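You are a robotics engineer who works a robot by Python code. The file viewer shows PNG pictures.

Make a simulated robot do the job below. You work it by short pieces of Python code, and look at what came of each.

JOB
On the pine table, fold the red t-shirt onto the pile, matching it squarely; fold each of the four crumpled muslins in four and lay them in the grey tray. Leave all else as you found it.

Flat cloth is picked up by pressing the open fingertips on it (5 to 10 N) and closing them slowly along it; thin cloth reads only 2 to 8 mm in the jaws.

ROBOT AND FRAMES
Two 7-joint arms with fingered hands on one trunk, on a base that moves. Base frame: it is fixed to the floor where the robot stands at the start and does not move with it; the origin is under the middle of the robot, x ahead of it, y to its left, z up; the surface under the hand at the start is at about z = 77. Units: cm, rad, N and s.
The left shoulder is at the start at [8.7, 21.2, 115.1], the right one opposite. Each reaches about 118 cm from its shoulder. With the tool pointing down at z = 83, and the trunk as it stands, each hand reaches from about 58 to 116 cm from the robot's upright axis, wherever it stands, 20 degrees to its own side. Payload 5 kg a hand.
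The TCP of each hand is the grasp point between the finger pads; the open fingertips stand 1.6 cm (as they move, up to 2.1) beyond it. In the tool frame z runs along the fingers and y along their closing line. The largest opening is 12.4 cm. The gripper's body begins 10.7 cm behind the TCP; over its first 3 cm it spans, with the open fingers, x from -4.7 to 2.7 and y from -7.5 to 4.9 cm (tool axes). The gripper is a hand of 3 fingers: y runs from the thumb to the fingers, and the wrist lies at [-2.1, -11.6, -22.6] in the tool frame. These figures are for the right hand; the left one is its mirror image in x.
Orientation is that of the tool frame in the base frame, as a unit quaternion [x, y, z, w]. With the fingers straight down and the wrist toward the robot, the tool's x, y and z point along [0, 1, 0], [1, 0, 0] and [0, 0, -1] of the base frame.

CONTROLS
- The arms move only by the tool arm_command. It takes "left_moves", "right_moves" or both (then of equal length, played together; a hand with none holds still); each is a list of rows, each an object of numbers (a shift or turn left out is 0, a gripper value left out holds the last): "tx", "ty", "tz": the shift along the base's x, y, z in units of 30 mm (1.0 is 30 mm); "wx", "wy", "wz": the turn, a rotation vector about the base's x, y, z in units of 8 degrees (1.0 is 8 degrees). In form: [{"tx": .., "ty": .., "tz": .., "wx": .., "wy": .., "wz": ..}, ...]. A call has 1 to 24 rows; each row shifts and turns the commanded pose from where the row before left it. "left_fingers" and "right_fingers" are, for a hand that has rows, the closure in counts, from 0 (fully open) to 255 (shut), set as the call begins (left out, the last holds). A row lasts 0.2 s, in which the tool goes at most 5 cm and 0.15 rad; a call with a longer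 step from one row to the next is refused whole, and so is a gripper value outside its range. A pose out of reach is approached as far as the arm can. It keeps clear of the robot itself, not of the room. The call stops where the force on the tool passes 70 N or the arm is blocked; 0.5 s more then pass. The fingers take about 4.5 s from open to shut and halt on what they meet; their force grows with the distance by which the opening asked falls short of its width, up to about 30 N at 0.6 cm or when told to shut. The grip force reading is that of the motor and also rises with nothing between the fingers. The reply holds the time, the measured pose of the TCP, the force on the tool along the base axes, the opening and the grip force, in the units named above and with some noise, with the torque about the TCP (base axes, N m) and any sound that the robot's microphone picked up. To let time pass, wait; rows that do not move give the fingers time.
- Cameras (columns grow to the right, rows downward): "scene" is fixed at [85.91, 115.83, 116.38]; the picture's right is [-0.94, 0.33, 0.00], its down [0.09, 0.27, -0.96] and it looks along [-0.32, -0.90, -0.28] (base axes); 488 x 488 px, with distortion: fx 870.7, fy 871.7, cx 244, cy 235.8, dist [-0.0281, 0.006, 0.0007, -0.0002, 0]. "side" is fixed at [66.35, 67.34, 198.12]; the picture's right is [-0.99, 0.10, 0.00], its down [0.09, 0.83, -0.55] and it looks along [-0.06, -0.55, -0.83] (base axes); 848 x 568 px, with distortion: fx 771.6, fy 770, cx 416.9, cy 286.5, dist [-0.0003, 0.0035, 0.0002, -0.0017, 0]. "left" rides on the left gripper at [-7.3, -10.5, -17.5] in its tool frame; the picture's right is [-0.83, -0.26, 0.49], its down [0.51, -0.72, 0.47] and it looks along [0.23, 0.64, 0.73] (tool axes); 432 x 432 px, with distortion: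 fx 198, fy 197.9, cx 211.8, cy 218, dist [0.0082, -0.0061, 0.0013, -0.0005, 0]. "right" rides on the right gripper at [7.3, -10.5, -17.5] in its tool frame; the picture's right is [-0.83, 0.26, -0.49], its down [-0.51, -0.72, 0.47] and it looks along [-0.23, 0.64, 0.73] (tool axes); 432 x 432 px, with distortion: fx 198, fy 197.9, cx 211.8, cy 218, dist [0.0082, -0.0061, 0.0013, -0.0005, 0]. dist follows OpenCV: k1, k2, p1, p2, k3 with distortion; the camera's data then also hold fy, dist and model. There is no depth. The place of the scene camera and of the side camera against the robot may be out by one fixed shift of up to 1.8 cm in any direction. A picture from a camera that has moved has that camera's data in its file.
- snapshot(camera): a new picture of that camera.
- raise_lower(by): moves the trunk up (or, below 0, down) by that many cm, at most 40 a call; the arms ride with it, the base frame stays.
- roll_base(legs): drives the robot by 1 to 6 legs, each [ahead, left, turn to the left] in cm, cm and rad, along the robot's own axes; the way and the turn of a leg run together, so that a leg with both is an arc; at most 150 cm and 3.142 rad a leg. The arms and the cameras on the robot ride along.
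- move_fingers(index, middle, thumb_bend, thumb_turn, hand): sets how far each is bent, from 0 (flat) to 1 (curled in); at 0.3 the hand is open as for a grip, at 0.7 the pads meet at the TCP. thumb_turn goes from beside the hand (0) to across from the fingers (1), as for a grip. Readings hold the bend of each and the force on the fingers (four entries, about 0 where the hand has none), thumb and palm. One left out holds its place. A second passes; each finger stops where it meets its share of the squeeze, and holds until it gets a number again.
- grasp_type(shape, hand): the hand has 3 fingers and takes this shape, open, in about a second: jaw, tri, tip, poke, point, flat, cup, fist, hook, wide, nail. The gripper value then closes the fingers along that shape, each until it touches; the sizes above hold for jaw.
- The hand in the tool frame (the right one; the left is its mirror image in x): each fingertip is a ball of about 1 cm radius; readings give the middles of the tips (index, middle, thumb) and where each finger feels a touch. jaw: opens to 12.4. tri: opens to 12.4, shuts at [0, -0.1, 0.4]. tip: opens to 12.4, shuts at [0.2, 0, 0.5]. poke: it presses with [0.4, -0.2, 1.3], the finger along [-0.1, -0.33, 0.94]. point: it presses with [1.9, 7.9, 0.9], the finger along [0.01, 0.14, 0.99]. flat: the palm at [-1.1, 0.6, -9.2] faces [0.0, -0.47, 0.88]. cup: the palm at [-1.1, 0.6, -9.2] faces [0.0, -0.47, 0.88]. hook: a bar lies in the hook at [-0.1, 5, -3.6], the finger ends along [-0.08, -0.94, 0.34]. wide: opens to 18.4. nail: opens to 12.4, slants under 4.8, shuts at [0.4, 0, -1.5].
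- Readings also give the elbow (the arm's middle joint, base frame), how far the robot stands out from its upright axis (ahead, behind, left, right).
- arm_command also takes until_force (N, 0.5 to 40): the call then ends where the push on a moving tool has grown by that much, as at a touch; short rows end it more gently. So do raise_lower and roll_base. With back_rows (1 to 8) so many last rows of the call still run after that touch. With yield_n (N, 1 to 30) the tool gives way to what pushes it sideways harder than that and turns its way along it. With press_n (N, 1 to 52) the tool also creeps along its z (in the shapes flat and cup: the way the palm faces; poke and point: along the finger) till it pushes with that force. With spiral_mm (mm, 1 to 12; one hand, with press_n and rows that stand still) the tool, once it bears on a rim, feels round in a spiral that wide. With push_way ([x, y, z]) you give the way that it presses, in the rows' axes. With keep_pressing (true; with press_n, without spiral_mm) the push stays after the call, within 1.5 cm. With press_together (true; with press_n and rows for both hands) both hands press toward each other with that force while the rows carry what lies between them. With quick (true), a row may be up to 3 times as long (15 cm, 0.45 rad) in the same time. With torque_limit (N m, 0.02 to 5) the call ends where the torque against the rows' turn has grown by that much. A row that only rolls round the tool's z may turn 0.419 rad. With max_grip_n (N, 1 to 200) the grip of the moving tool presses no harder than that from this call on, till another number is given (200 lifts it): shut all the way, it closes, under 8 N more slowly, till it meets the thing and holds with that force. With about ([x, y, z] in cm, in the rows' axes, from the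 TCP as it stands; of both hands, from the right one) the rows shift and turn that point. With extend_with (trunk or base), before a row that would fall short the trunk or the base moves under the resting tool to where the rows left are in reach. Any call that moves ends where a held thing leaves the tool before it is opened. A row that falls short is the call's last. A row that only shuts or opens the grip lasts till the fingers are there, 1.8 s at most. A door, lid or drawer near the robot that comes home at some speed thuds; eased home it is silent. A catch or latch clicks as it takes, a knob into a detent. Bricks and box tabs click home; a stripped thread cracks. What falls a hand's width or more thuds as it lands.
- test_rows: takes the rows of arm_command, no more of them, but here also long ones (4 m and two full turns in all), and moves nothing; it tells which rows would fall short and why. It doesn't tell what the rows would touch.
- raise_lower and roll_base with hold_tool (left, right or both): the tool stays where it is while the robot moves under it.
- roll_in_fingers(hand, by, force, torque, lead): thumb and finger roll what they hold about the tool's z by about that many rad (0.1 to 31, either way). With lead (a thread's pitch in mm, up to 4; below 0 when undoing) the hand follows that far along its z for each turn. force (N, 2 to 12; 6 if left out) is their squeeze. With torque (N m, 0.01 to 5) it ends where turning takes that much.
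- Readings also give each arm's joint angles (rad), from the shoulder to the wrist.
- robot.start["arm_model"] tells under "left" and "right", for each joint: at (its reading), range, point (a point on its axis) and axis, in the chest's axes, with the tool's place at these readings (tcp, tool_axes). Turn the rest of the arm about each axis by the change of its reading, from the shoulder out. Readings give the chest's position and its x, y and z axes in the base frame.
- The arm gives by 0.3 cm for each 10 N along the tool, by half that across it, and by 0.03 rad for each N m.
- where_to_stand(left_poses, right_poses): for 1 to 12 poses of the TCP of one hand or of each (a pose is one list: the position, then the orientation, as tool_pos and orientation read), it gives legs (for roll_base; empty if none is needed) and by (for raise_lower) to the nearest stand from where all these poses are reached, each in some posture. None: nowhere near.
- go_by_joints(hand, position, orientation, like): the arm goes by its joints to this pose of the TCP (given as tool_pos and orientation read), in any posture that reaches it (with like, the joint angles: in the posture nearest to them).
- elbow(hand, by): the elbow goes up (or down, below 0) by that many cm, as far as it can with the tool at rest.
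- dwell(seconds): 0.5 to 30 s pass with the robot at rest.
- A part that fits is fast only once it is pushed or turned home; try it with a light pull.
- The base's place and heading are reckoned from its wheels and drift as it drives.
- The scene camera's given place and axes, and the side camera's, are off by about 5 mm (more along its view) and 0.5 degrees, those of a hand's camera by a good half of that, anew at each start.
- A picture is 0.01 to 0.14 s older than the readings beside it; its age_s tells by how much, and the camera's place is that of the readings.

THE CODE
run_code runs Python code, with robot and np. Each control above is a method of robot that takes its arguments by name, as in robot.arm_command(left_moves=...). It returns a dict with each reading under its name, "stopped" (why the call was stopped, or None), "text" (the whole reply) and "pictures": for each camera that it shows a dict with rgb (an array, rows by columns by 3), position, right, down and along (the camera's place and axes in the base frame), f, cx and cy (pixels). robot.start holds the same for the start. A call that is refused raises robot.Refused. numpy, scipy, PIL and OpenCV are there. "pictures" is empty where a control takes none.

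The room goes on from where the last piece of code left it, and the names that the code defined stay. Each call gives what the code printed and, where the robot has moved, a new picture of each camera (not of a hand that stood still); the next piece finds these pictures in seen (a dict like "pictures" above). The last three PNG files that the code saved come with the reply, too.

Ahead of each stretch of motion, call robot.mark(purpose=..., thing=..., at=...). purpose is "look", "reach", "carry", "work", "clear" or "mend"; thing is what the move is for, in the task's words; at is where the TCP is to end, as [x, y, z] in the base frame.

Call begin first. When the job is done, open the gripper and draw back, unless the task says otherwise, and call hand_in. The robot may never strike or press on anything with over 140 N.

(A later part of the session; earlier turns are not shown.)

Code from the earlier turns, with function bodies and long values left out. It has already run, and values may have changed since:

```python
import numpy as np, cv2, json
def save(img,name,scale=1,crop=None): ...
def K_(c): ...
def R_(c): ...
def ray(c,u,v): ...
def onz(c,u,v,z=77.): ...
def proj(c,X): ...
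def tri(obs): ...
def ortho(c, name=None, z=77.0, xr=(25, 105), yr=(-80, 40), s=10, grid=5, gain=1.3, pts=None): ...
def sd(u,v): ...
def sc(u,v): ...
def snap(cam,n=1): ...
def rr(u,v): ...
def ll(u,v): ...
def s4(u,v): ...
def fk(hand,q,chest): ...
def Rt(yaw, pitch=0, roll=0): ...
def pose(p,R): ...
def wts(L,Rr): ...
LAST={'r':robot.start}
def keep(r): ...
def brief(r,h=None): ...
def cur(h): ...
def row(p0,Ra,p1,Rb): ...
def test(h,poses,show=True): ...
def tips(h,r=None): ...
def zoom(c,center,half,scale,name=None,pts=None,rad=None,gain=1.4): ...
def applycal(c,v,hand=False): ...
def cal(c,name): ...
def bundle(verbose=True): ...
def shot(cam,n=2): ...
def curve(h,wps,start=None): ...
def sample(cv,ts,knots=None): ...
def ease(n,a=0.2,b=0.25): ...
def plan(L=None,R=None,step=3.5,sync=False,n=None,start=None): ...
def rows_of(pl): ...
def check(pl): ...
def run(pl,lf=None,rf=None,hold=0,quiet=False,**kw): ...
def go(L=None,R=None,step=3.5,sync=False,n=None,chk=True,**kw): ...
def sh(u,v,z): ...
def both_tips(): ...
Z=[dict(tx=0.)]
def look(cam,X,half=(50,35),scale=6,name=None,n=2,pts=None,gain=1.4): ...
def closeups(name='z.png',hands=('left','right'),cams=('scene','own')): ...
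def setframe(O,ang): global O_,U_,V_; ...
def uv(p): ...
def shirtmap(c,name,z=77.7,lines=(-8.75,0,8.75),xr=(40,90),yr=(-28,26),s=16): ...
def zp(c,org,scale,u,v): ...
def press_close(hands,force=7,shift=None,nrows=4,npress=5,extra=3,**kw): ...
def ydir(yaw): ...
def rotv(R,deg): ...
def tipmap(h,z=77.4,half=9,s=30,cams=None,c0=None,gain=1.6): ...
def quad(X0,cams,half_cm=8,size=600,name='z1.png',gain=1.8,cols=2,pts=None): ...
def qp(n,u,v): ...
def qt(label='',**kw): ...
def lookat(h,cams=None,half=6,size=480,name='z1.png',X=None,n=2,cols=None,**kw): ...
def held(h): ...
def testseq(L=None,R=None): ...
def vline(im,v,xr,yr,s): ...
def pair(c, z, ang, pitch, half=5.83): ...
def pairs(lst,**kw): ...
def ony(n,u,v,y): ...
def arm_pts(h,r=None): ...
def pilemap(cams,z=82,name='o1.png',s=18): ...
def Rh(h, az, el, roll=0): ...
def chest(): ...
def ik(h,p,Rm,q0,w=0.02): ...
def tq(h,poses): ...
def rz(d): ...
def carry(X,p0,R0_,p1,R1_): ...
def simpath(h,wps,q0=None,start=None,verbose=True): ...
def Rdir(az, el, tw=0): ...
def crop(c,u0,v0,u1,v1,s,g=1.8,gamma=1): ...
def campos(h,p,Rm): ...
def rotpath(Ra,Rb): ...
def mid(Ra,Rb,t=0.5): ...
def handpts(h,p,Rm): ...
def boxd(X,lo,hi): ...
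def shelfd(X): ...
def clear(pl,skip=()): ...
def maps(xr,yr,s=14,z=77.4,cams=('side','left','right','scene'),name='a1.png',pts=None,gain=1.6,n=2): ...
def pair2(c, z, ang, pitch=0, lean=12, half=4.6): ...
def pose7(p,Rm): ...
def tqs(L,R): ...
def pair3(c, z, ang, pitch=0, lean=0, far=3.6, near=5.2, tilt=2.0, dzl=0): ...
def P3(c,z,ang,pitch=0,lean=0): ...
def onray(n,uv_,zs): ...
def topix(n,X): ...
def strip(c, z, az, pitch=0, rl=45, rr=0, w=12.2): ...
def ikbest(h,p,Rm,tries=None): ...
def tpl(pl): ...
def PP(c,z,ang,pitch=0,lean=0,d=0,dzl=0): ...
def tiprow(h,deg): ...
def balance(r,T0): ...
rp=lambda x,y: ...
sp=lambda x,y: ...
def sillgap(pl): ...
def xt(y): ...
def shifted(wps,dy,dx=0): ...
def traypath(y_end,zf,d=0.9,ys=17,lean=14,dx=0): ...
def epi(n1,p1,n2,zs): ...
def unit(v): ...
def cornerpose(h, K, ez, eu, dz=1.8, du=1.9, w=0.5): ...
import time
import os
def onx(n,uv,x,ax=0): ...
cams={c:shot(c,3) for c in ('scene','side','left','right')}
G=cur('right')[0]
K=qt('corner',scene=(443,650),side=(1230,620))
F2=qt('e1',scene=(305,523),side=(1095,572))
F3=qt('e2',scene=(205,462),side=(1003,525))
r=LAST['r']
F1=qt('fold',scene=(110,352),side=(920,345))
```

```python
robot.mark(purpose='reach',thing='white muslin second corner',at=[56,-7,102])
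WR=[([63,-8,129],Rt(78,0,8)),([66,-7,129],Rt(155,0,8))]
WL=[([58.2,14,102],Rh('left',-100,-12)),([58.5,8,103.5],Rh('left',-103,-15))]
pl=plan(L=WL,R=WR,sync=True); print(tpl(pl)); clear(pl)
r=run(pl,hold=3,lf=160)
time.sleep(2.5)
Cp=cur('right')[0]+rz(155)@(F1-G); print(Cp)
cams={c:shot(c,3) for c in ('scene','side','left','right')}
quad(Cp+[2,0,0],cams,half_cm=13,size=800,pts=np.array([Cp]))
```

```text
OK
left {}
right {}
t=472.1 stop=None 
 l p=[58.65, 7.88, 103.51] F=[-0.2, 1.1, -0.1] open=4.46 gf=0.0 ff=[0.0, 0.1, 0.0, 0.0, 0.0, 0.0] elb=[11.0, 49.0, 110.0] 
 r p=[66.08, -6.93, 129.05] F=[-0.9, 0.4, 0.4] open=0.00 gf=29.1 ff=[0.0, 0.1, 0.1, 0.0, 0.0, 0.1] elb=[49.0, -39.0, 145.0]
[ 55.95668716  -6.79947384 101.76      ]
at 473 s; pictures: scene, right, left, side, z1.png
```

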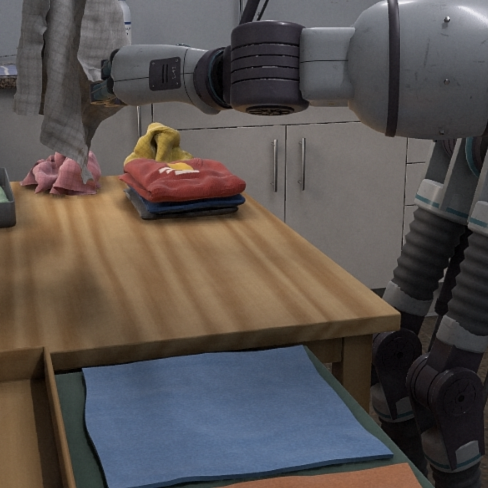

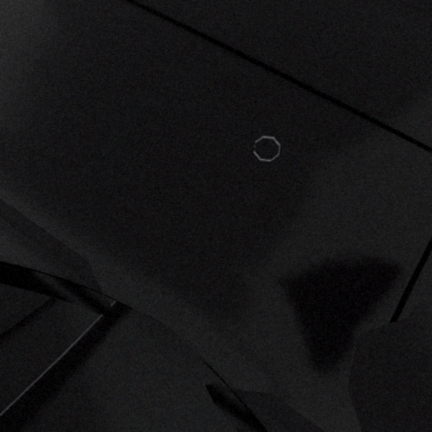

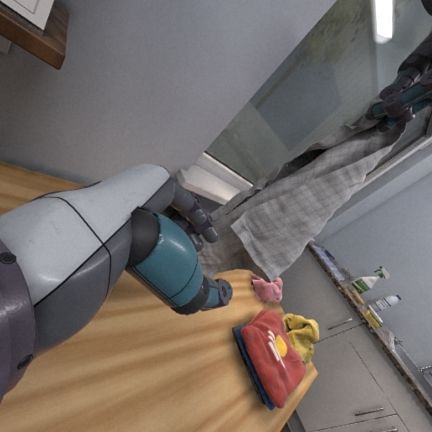

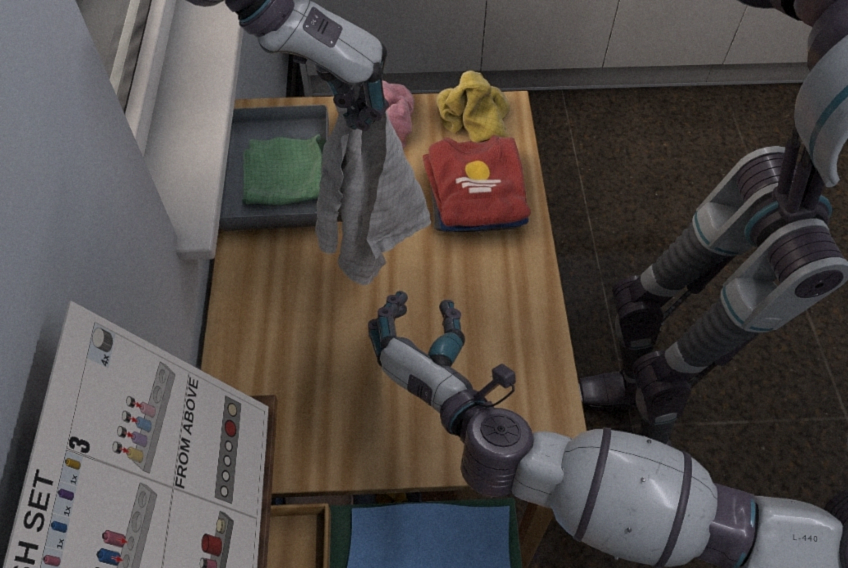

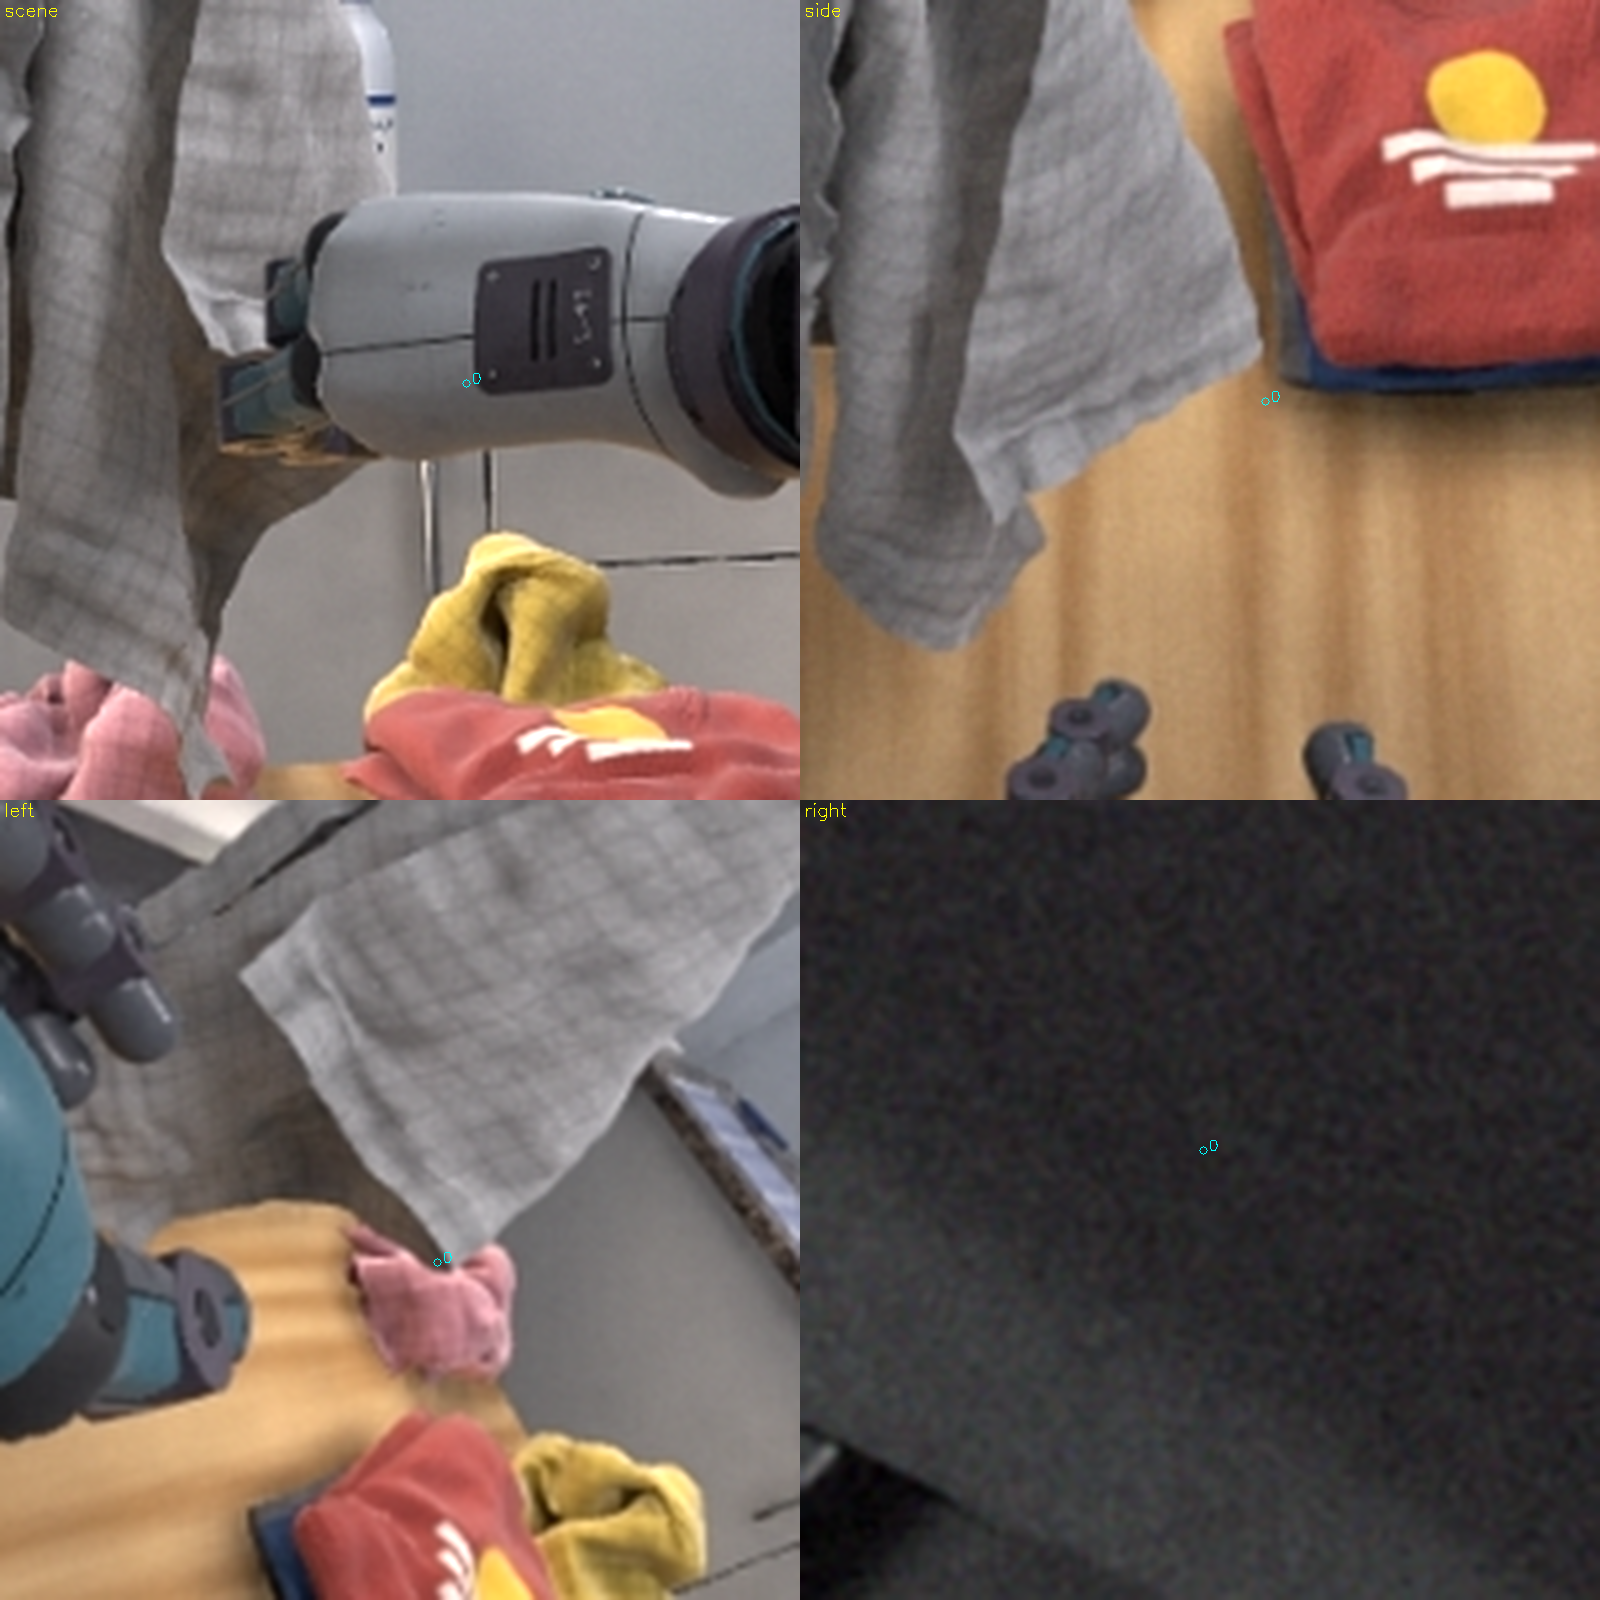

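```python
G=cur('right')[0]
K=qt('corner',scene=(215,350),side=(998,522),left=(240,973)); print(np.linalg.norm(K-G))
K1=qt('up1',scene=(162,250),side=(955,435),left=(312,903))
Ff=qt('fold',side=(1262,352),left=(448,1262))
Km=qt('bottom mid',side=(1088,466),left=(305,1070))
Ku=qt('up2',scene=(180,100),side=(1000,240),left=(510,803))
L1=qt('inner lobe low',scene=(2,605),side=(820,560))
L2=qt('inner lobe low2',scene=(125,685),side=(950,650))
print(LAST['r']['right_joint angles'],LAST['r']['left_joint angles'])
for az in (-110,-120,-130,-140):
    Rm=Rh('left',az,-8); P=K+Rm[:,2]*1.8+np.array([0,0,1.9]); W=[(P-6*Rm[:,2],Rm),(P,Rm)]
    pl=plan(L=W); print(az,P.round(1),tpl(pl)); clear(pl)
```

```text
corner [ 65.1   -1.32 103.57] [0.08 0.24 0.3 ]
26.108674803597385
up1 [ 66.21  -2.85 106.32] [0.24 0.2  0.33]
fold [ 55.93  -9.24 101.14] [0.17 0.17]
bottom mid [ 62.21  -3.94 102.59] [0.32 0.32]
up2 [ 65.04  -5.58 111.69] [0.81 0.93 0.98]
inner lobe low [71.11 -6.61 95.28] [0.14 0.14]
inner lobe low2 [67.36 -4.21 92.89] [0.49 0.49]
[1.957, 0.204, -1.55, 1.1, 2.344, -1.925, -1.59] [0.431, 1.005, -0.459, 1.82, 2.269, -0.696, 0.047]
-110 [ 64.5  -3.  105.2] OK
left {'shelf': (7.0, 'body', 4)}
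-120 [ 64.2  -2.9 105.2] OK
left {'shelf': (3.3, 'wrist', 5)}
-130 [ 64.   -2.7 105.2] OK
left {'shelf': (-1.1, 'wrist', 6)}
-140 [ 63.7  -2.5 105.2] OK
left {'shelf': (-6.3, 'wrist', 7)}
at 473 s; pictures: scene, side
```

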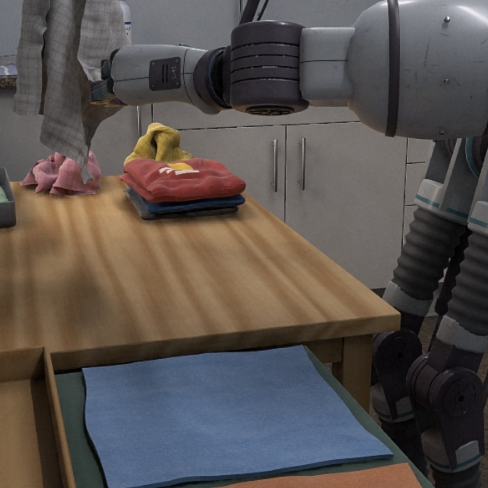

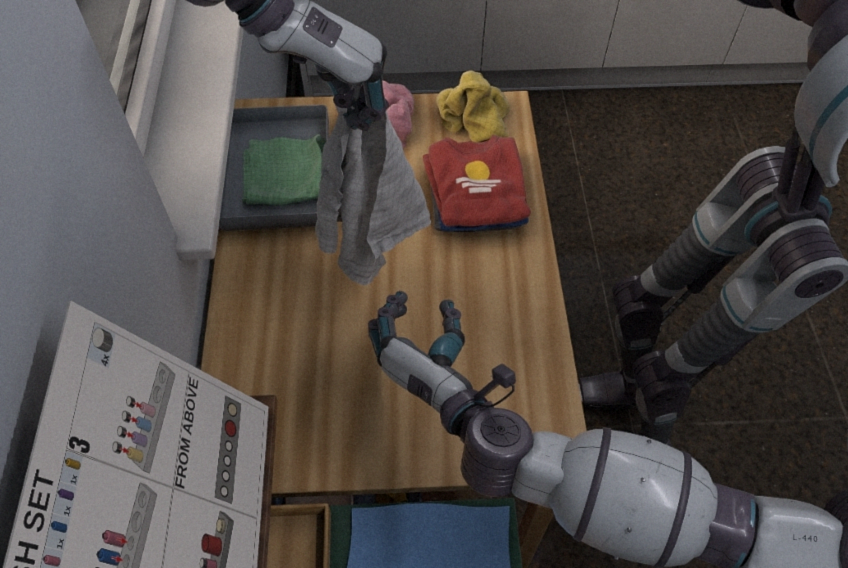

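```python
Rm=Rh('left',-117,-10); P=np.array([64.3,-3.1,104.8])
W=[(P-6.5*Rm[:,2],Rm),(P-3*Rm[:,2],Rm),(P,Rm)]
pl=plan(L=W,step=2.2); print(tpl(pl)); clear(pl)
r=run(pl,lf=185,hold=1)
cams={c:shot(c,2) for c in ('scene','side','left')}
quad(P,cams,half_cm=7,size=600,cols=3,pts=np.array([P]))
```

```text
OK
left {'shelf': (4.7, 'wrist', 8)}
t=475.5 stop=None 
 l p=[64.22, -3.12, 104.77] F=[0.0, 0.9, -0.2] open=3.37 gf=0.0 ff=[0.0, 0.0, 0.0, 0.0, 0.0, 0.1] elb=[23.0, 40.0, 106.0]
at 477 s; pictures: scene, left, side, z1.png
```

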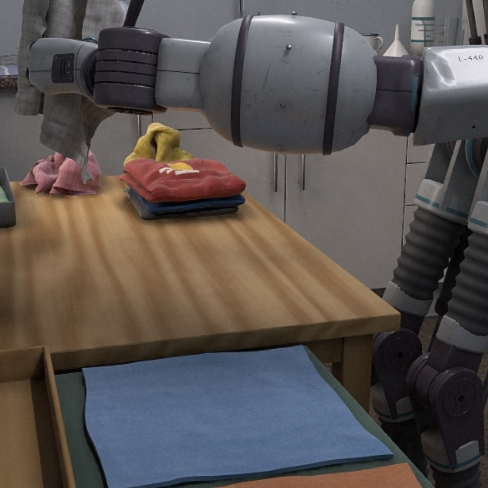

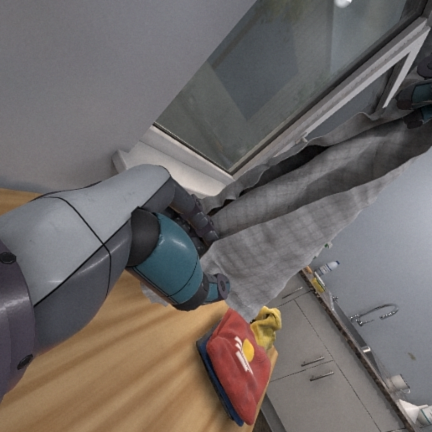

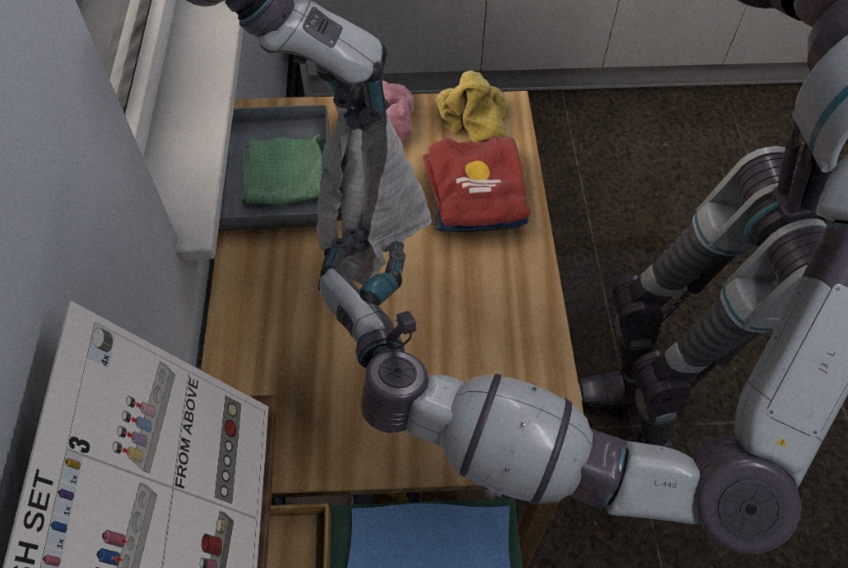

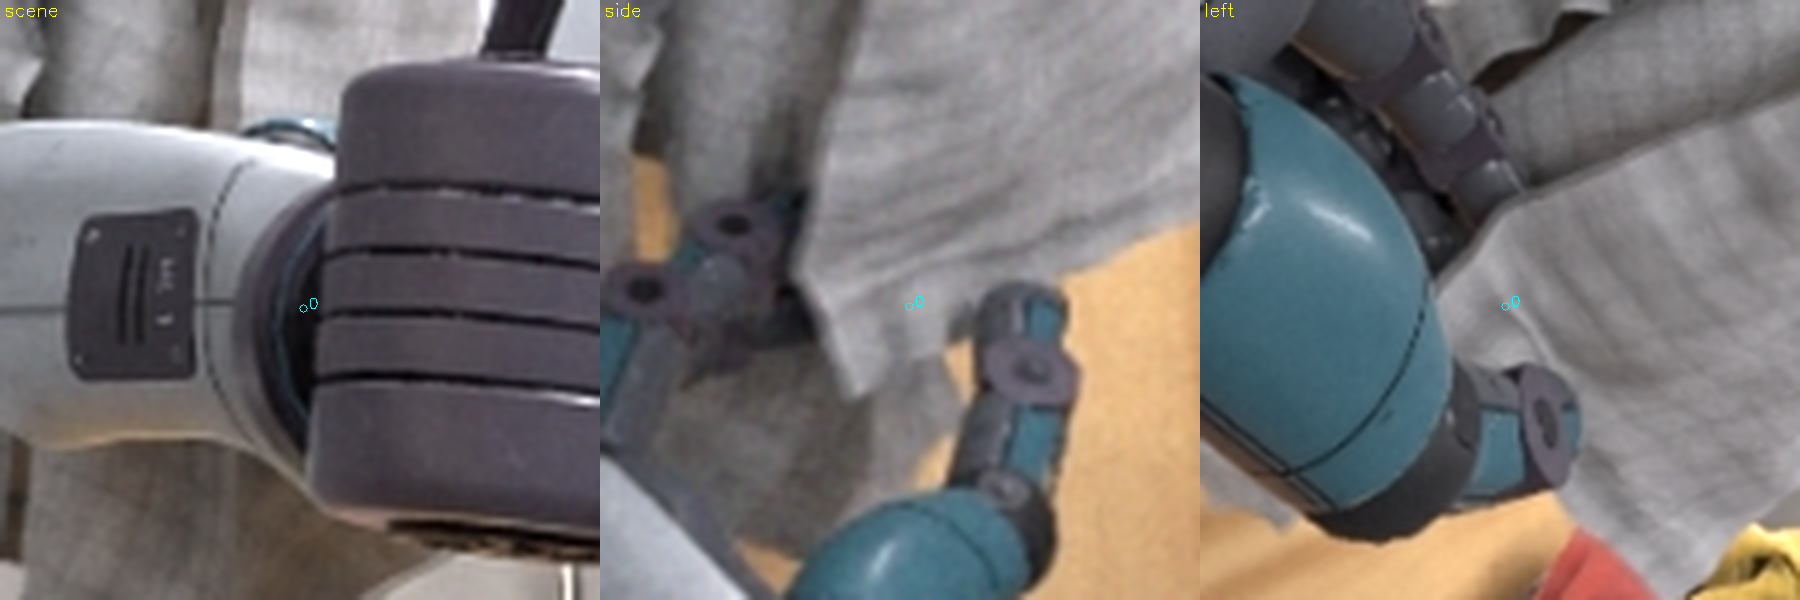

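```python
r=keep(robot.arm_command(left_moves=Z*4,left_fingers=255)); brief(r,'left')
WR=[([63,-11,127],Rt(105,0,8)),([58,-13,121],Rt(50,-3,10)),([53,-13.5,114],Rt(0,-6,10))]
WL=[([62,1,110],Rh('left',-108,-22)),([57,8,113],Rh('left',-105,-50)),([53,14,114],Rt(0,-6,-12))]
pl=plan(L=WL,R=WR,sync=True); t=tpl(pl); print(t); clear(pl)
print(np.linalg.norm(pl['left'][0]-pl['right'][0],axis=1).round(1))
cams={c:shot(c,2) for c in ('side','left')}
quad(P,cams,half_cm=7,size=600,cols=2,pts=np.array([P]))
```

```text
t=481.1 stop=None 
 l p=[64.26, -3.08, 104.77] F=[0.0, 0.9, 0.0] open=0.00 gf=29.9 ff=[0.1, 0.0, 0.0, 0.1, 0.0, 0.1] elb=[23.0, 40.0, 106.0]
OK
left {'shelf': (7.5, 'wrist', 0)}
right {}
[24.6 24.4 23.9 23.3 22.5 21.9 21.3 21.  20.8 20.7 20.7 20.8 21.2 21.6
 22.2 22.8 23.5 24.2 25.  25.8 26.4 27.  27.3 27.5]
at 481 s; pictures: scene, left, side, z1.png
```

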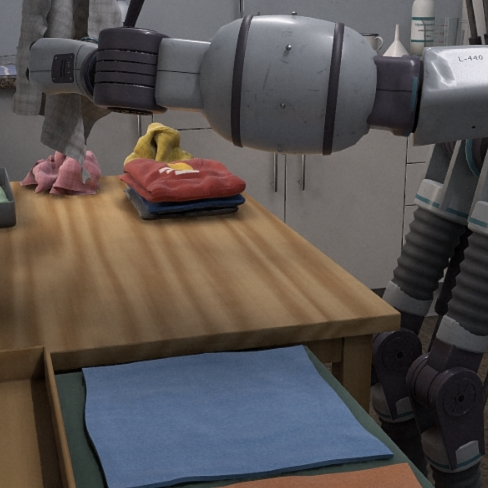

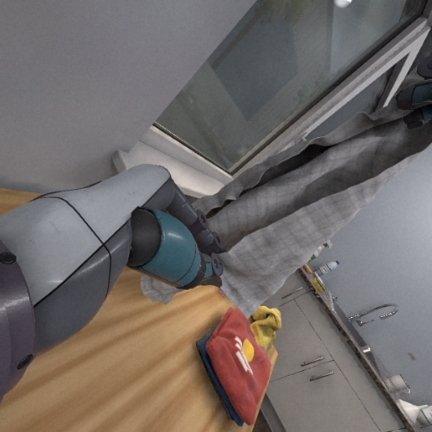

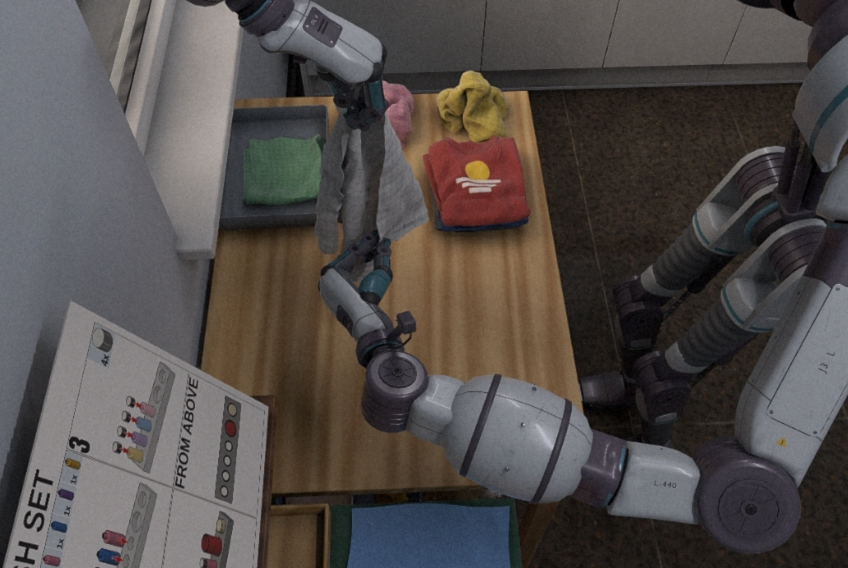

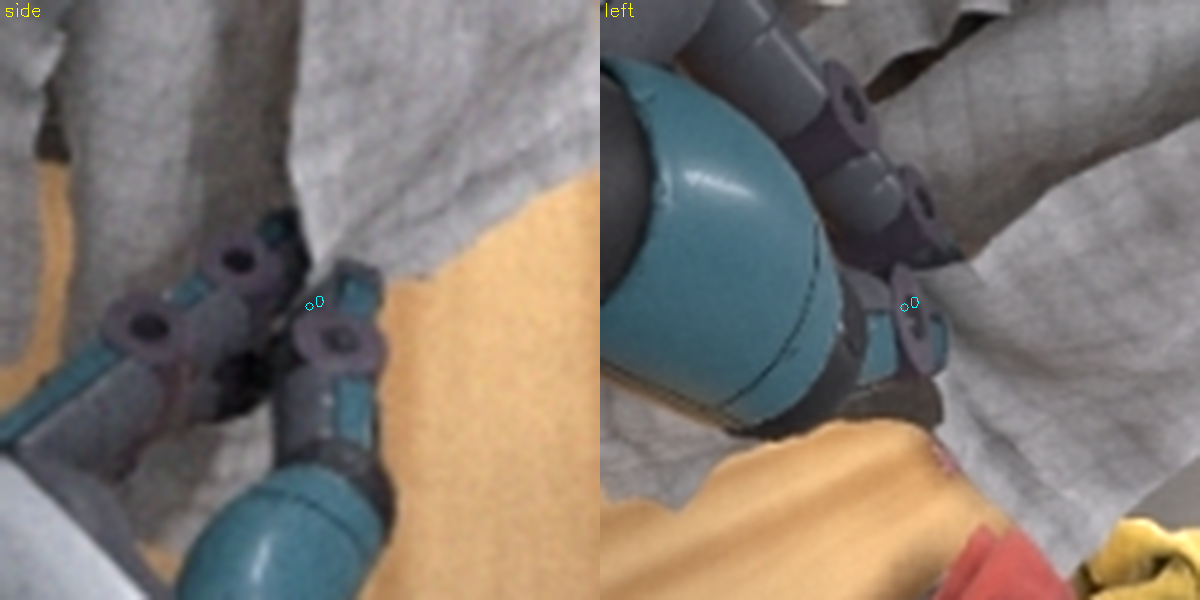

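```python
robot.mark(purpose='work',thing='white muslin',at=[53,14,114])
r=run(pl,hold=3)
time.sleep(1.5)
cams={c:shot(c,2) for c in ('scene','side','left','right')}
quad(np.array([53,0,100.]),cams,half_cm=24,size=800)
```

```text
t=487.9 stop=None 
 l p=[52.97, 14.05, 113.96] F=[0.0, 0.5, -0.2] open=0.00 gf=30.6 ff=[0.0, 0.0, 0.1, 0.0, 0.1, 0.0] elb=[16.0, 54.0, 128.0] 
 r p=[52.86, -13.54, 114.01] F=[-1.1, 0.4, 0.1] open=0.00 gf=30.0 ff=[0.0, 0.0, 0.0, 0.0, 0.0, 0.0] elb=[38.0, -60.0, 154.0]
at 489 s; pictures: scene, right, left, side, z1.png
```

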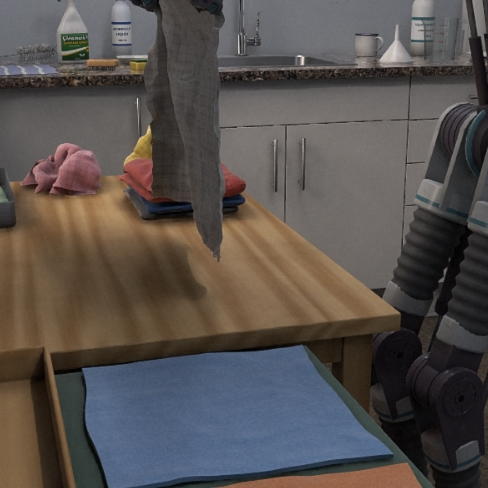

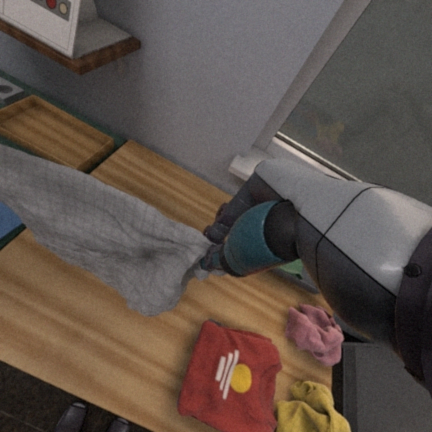

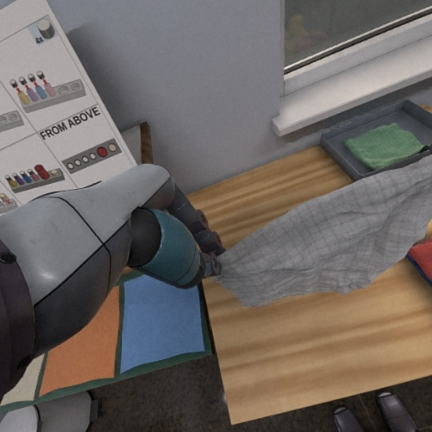

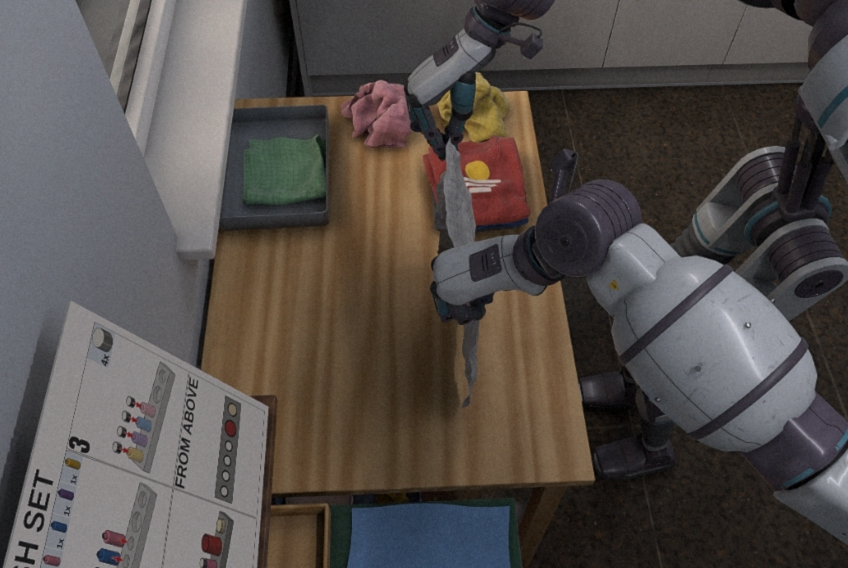

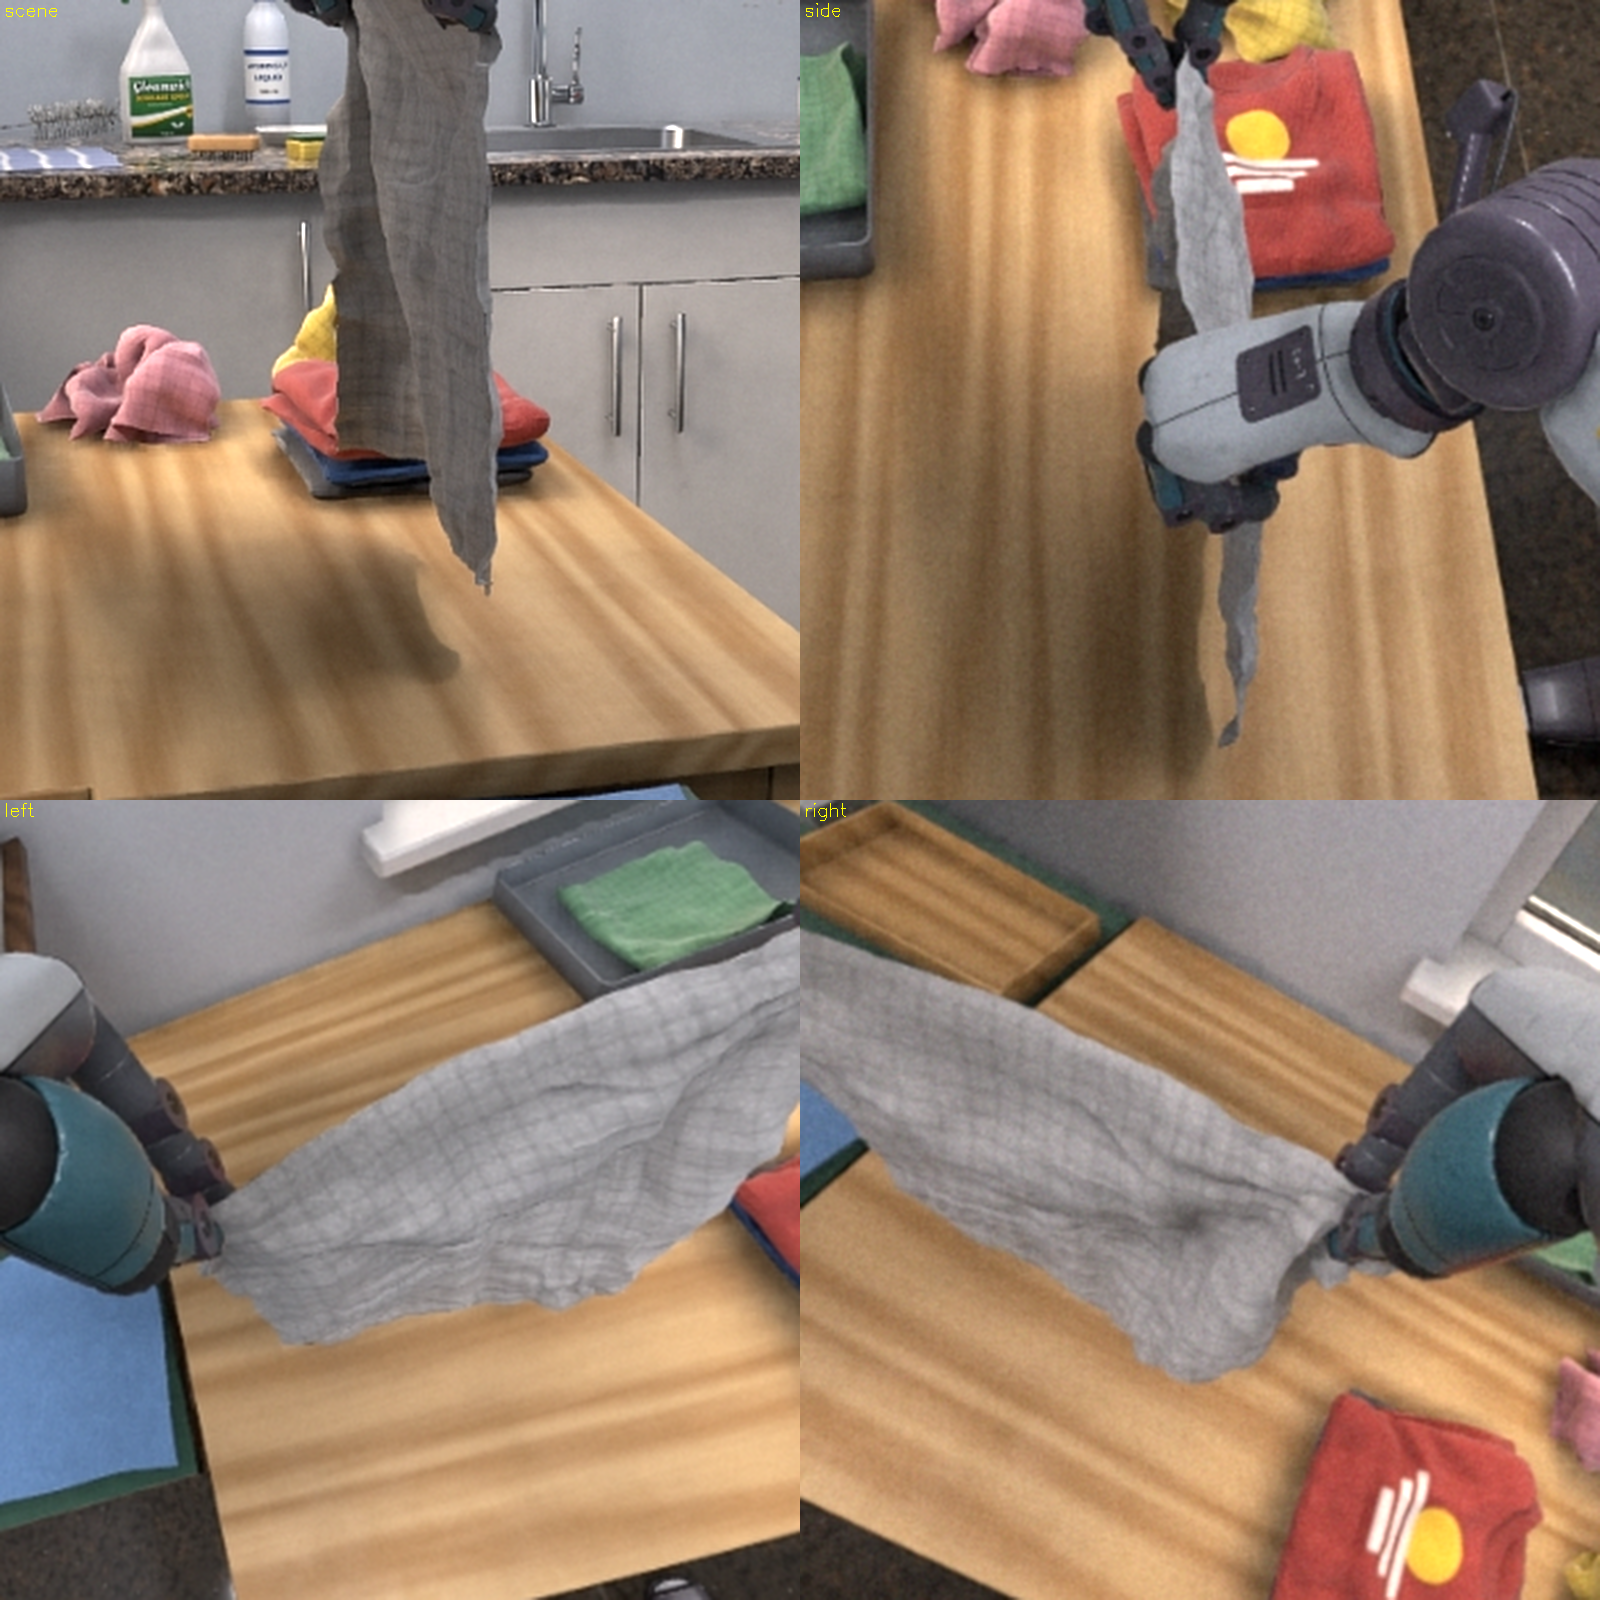

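```python
def fp(x,z,pitch,w=29.3,yc=0.3,rl=-12,rr=-20,dxr=0): return ([x,yc+w/2,z],Rt(0,pitch,rl)),([x+dxr,yc-w/2,z],Rt(0,pitch,rr))
for rr in (-10,-20,-28):
    x0=53
    S=[fp(x0,111,-6,rr=rr),fp(x0+6,107.5,0,rr=rr),fp(x0+12.5,101.5,0,rr=rr),fp(x0+18.5,92.5,5,rr=rr),fp(x0+14,90.5,10,rr=rr),fp(x0+7,86,18,rr=rr),fp(x0+1,81,22,rr=rr)]
    print(rr,tqs([s[0] for s in S],[s[1] for s in S]))
    pl=plan(L=[s[0] for s in S],R=[s[1] for s in S],sync=True); clear(pl)
print(LAST['r']['right_joint angles'])
Kl=qt('left low',scene=(487,597),side=(1222,746))
```

```text
-10 OK
left {'shelf': (3.7, 'knuckle', 14), 'table': (5.7, 'thumb', 25)}
right {'table': (5.7, 'thumb', 25), 'pile': (7.4, 'body', 25)}
-20 OK
left {'shelf': (3.7, 'knuckle', 16), 'table': (5.7, 'thumb', 27)}
right {'table': (5.4, 'thumb', 27)}
-28 OK
left {'shelf': (3.6, 'knuckle', 18), 'table': (5.7, 'thumb', 29)}
right {'table': (5.1, 'thumb', 29)}
[2.272, 0.667, -2.093, 2.316, 1.121, -1.066, 1.854]
left low [52.55 14.24 81.82] [0.22 0.22]
at 489 s; pictures: scene, side
```

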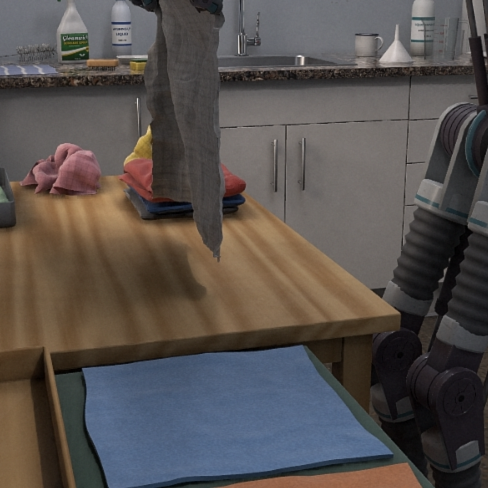

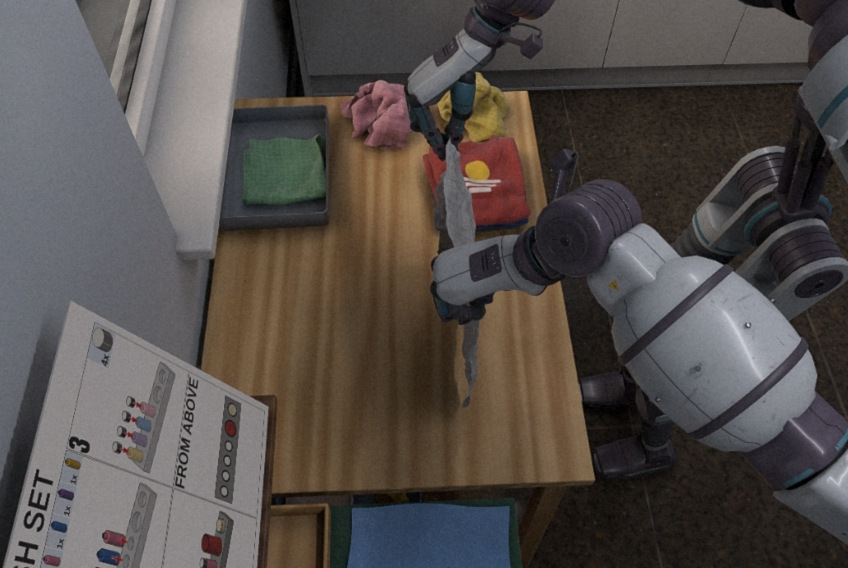

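```python
l,rr_=fp(53,112,-4,w=29.4,yc=-1,rl=-8,rr=-25)
r=go(L=[l],R=[rr_],hold=3)
time.sleep(1.5)
cams={c:shot(c,2) for c in ('scene','side','left','right')}
quad(np.array([53,-3,98.]),cams,half_cm=24,size=800)
```

```text
t=490.4 stop=None 
 l p=[53.03, 13.68, 112.0] F=[-0.2, 0.5, 0.2] open=0.00 gf=30.1 ff=[0.0, 0.0, 0.0, 0.0, 0.1, 0.0] elb=[17.0, 54.0, 127.0] 
 r p=[52.98, -15.7, 111.94] F=[-0.6, 1.0, 0.1] open=0.00 gf=30.2 ff=[0.0, 0.0, 0.0, 0.0, 0.0, 0.0] elb=[42.0, -44.0, 160.0]
at 491 s; pictures: scene, right, left, side, z1.png
```

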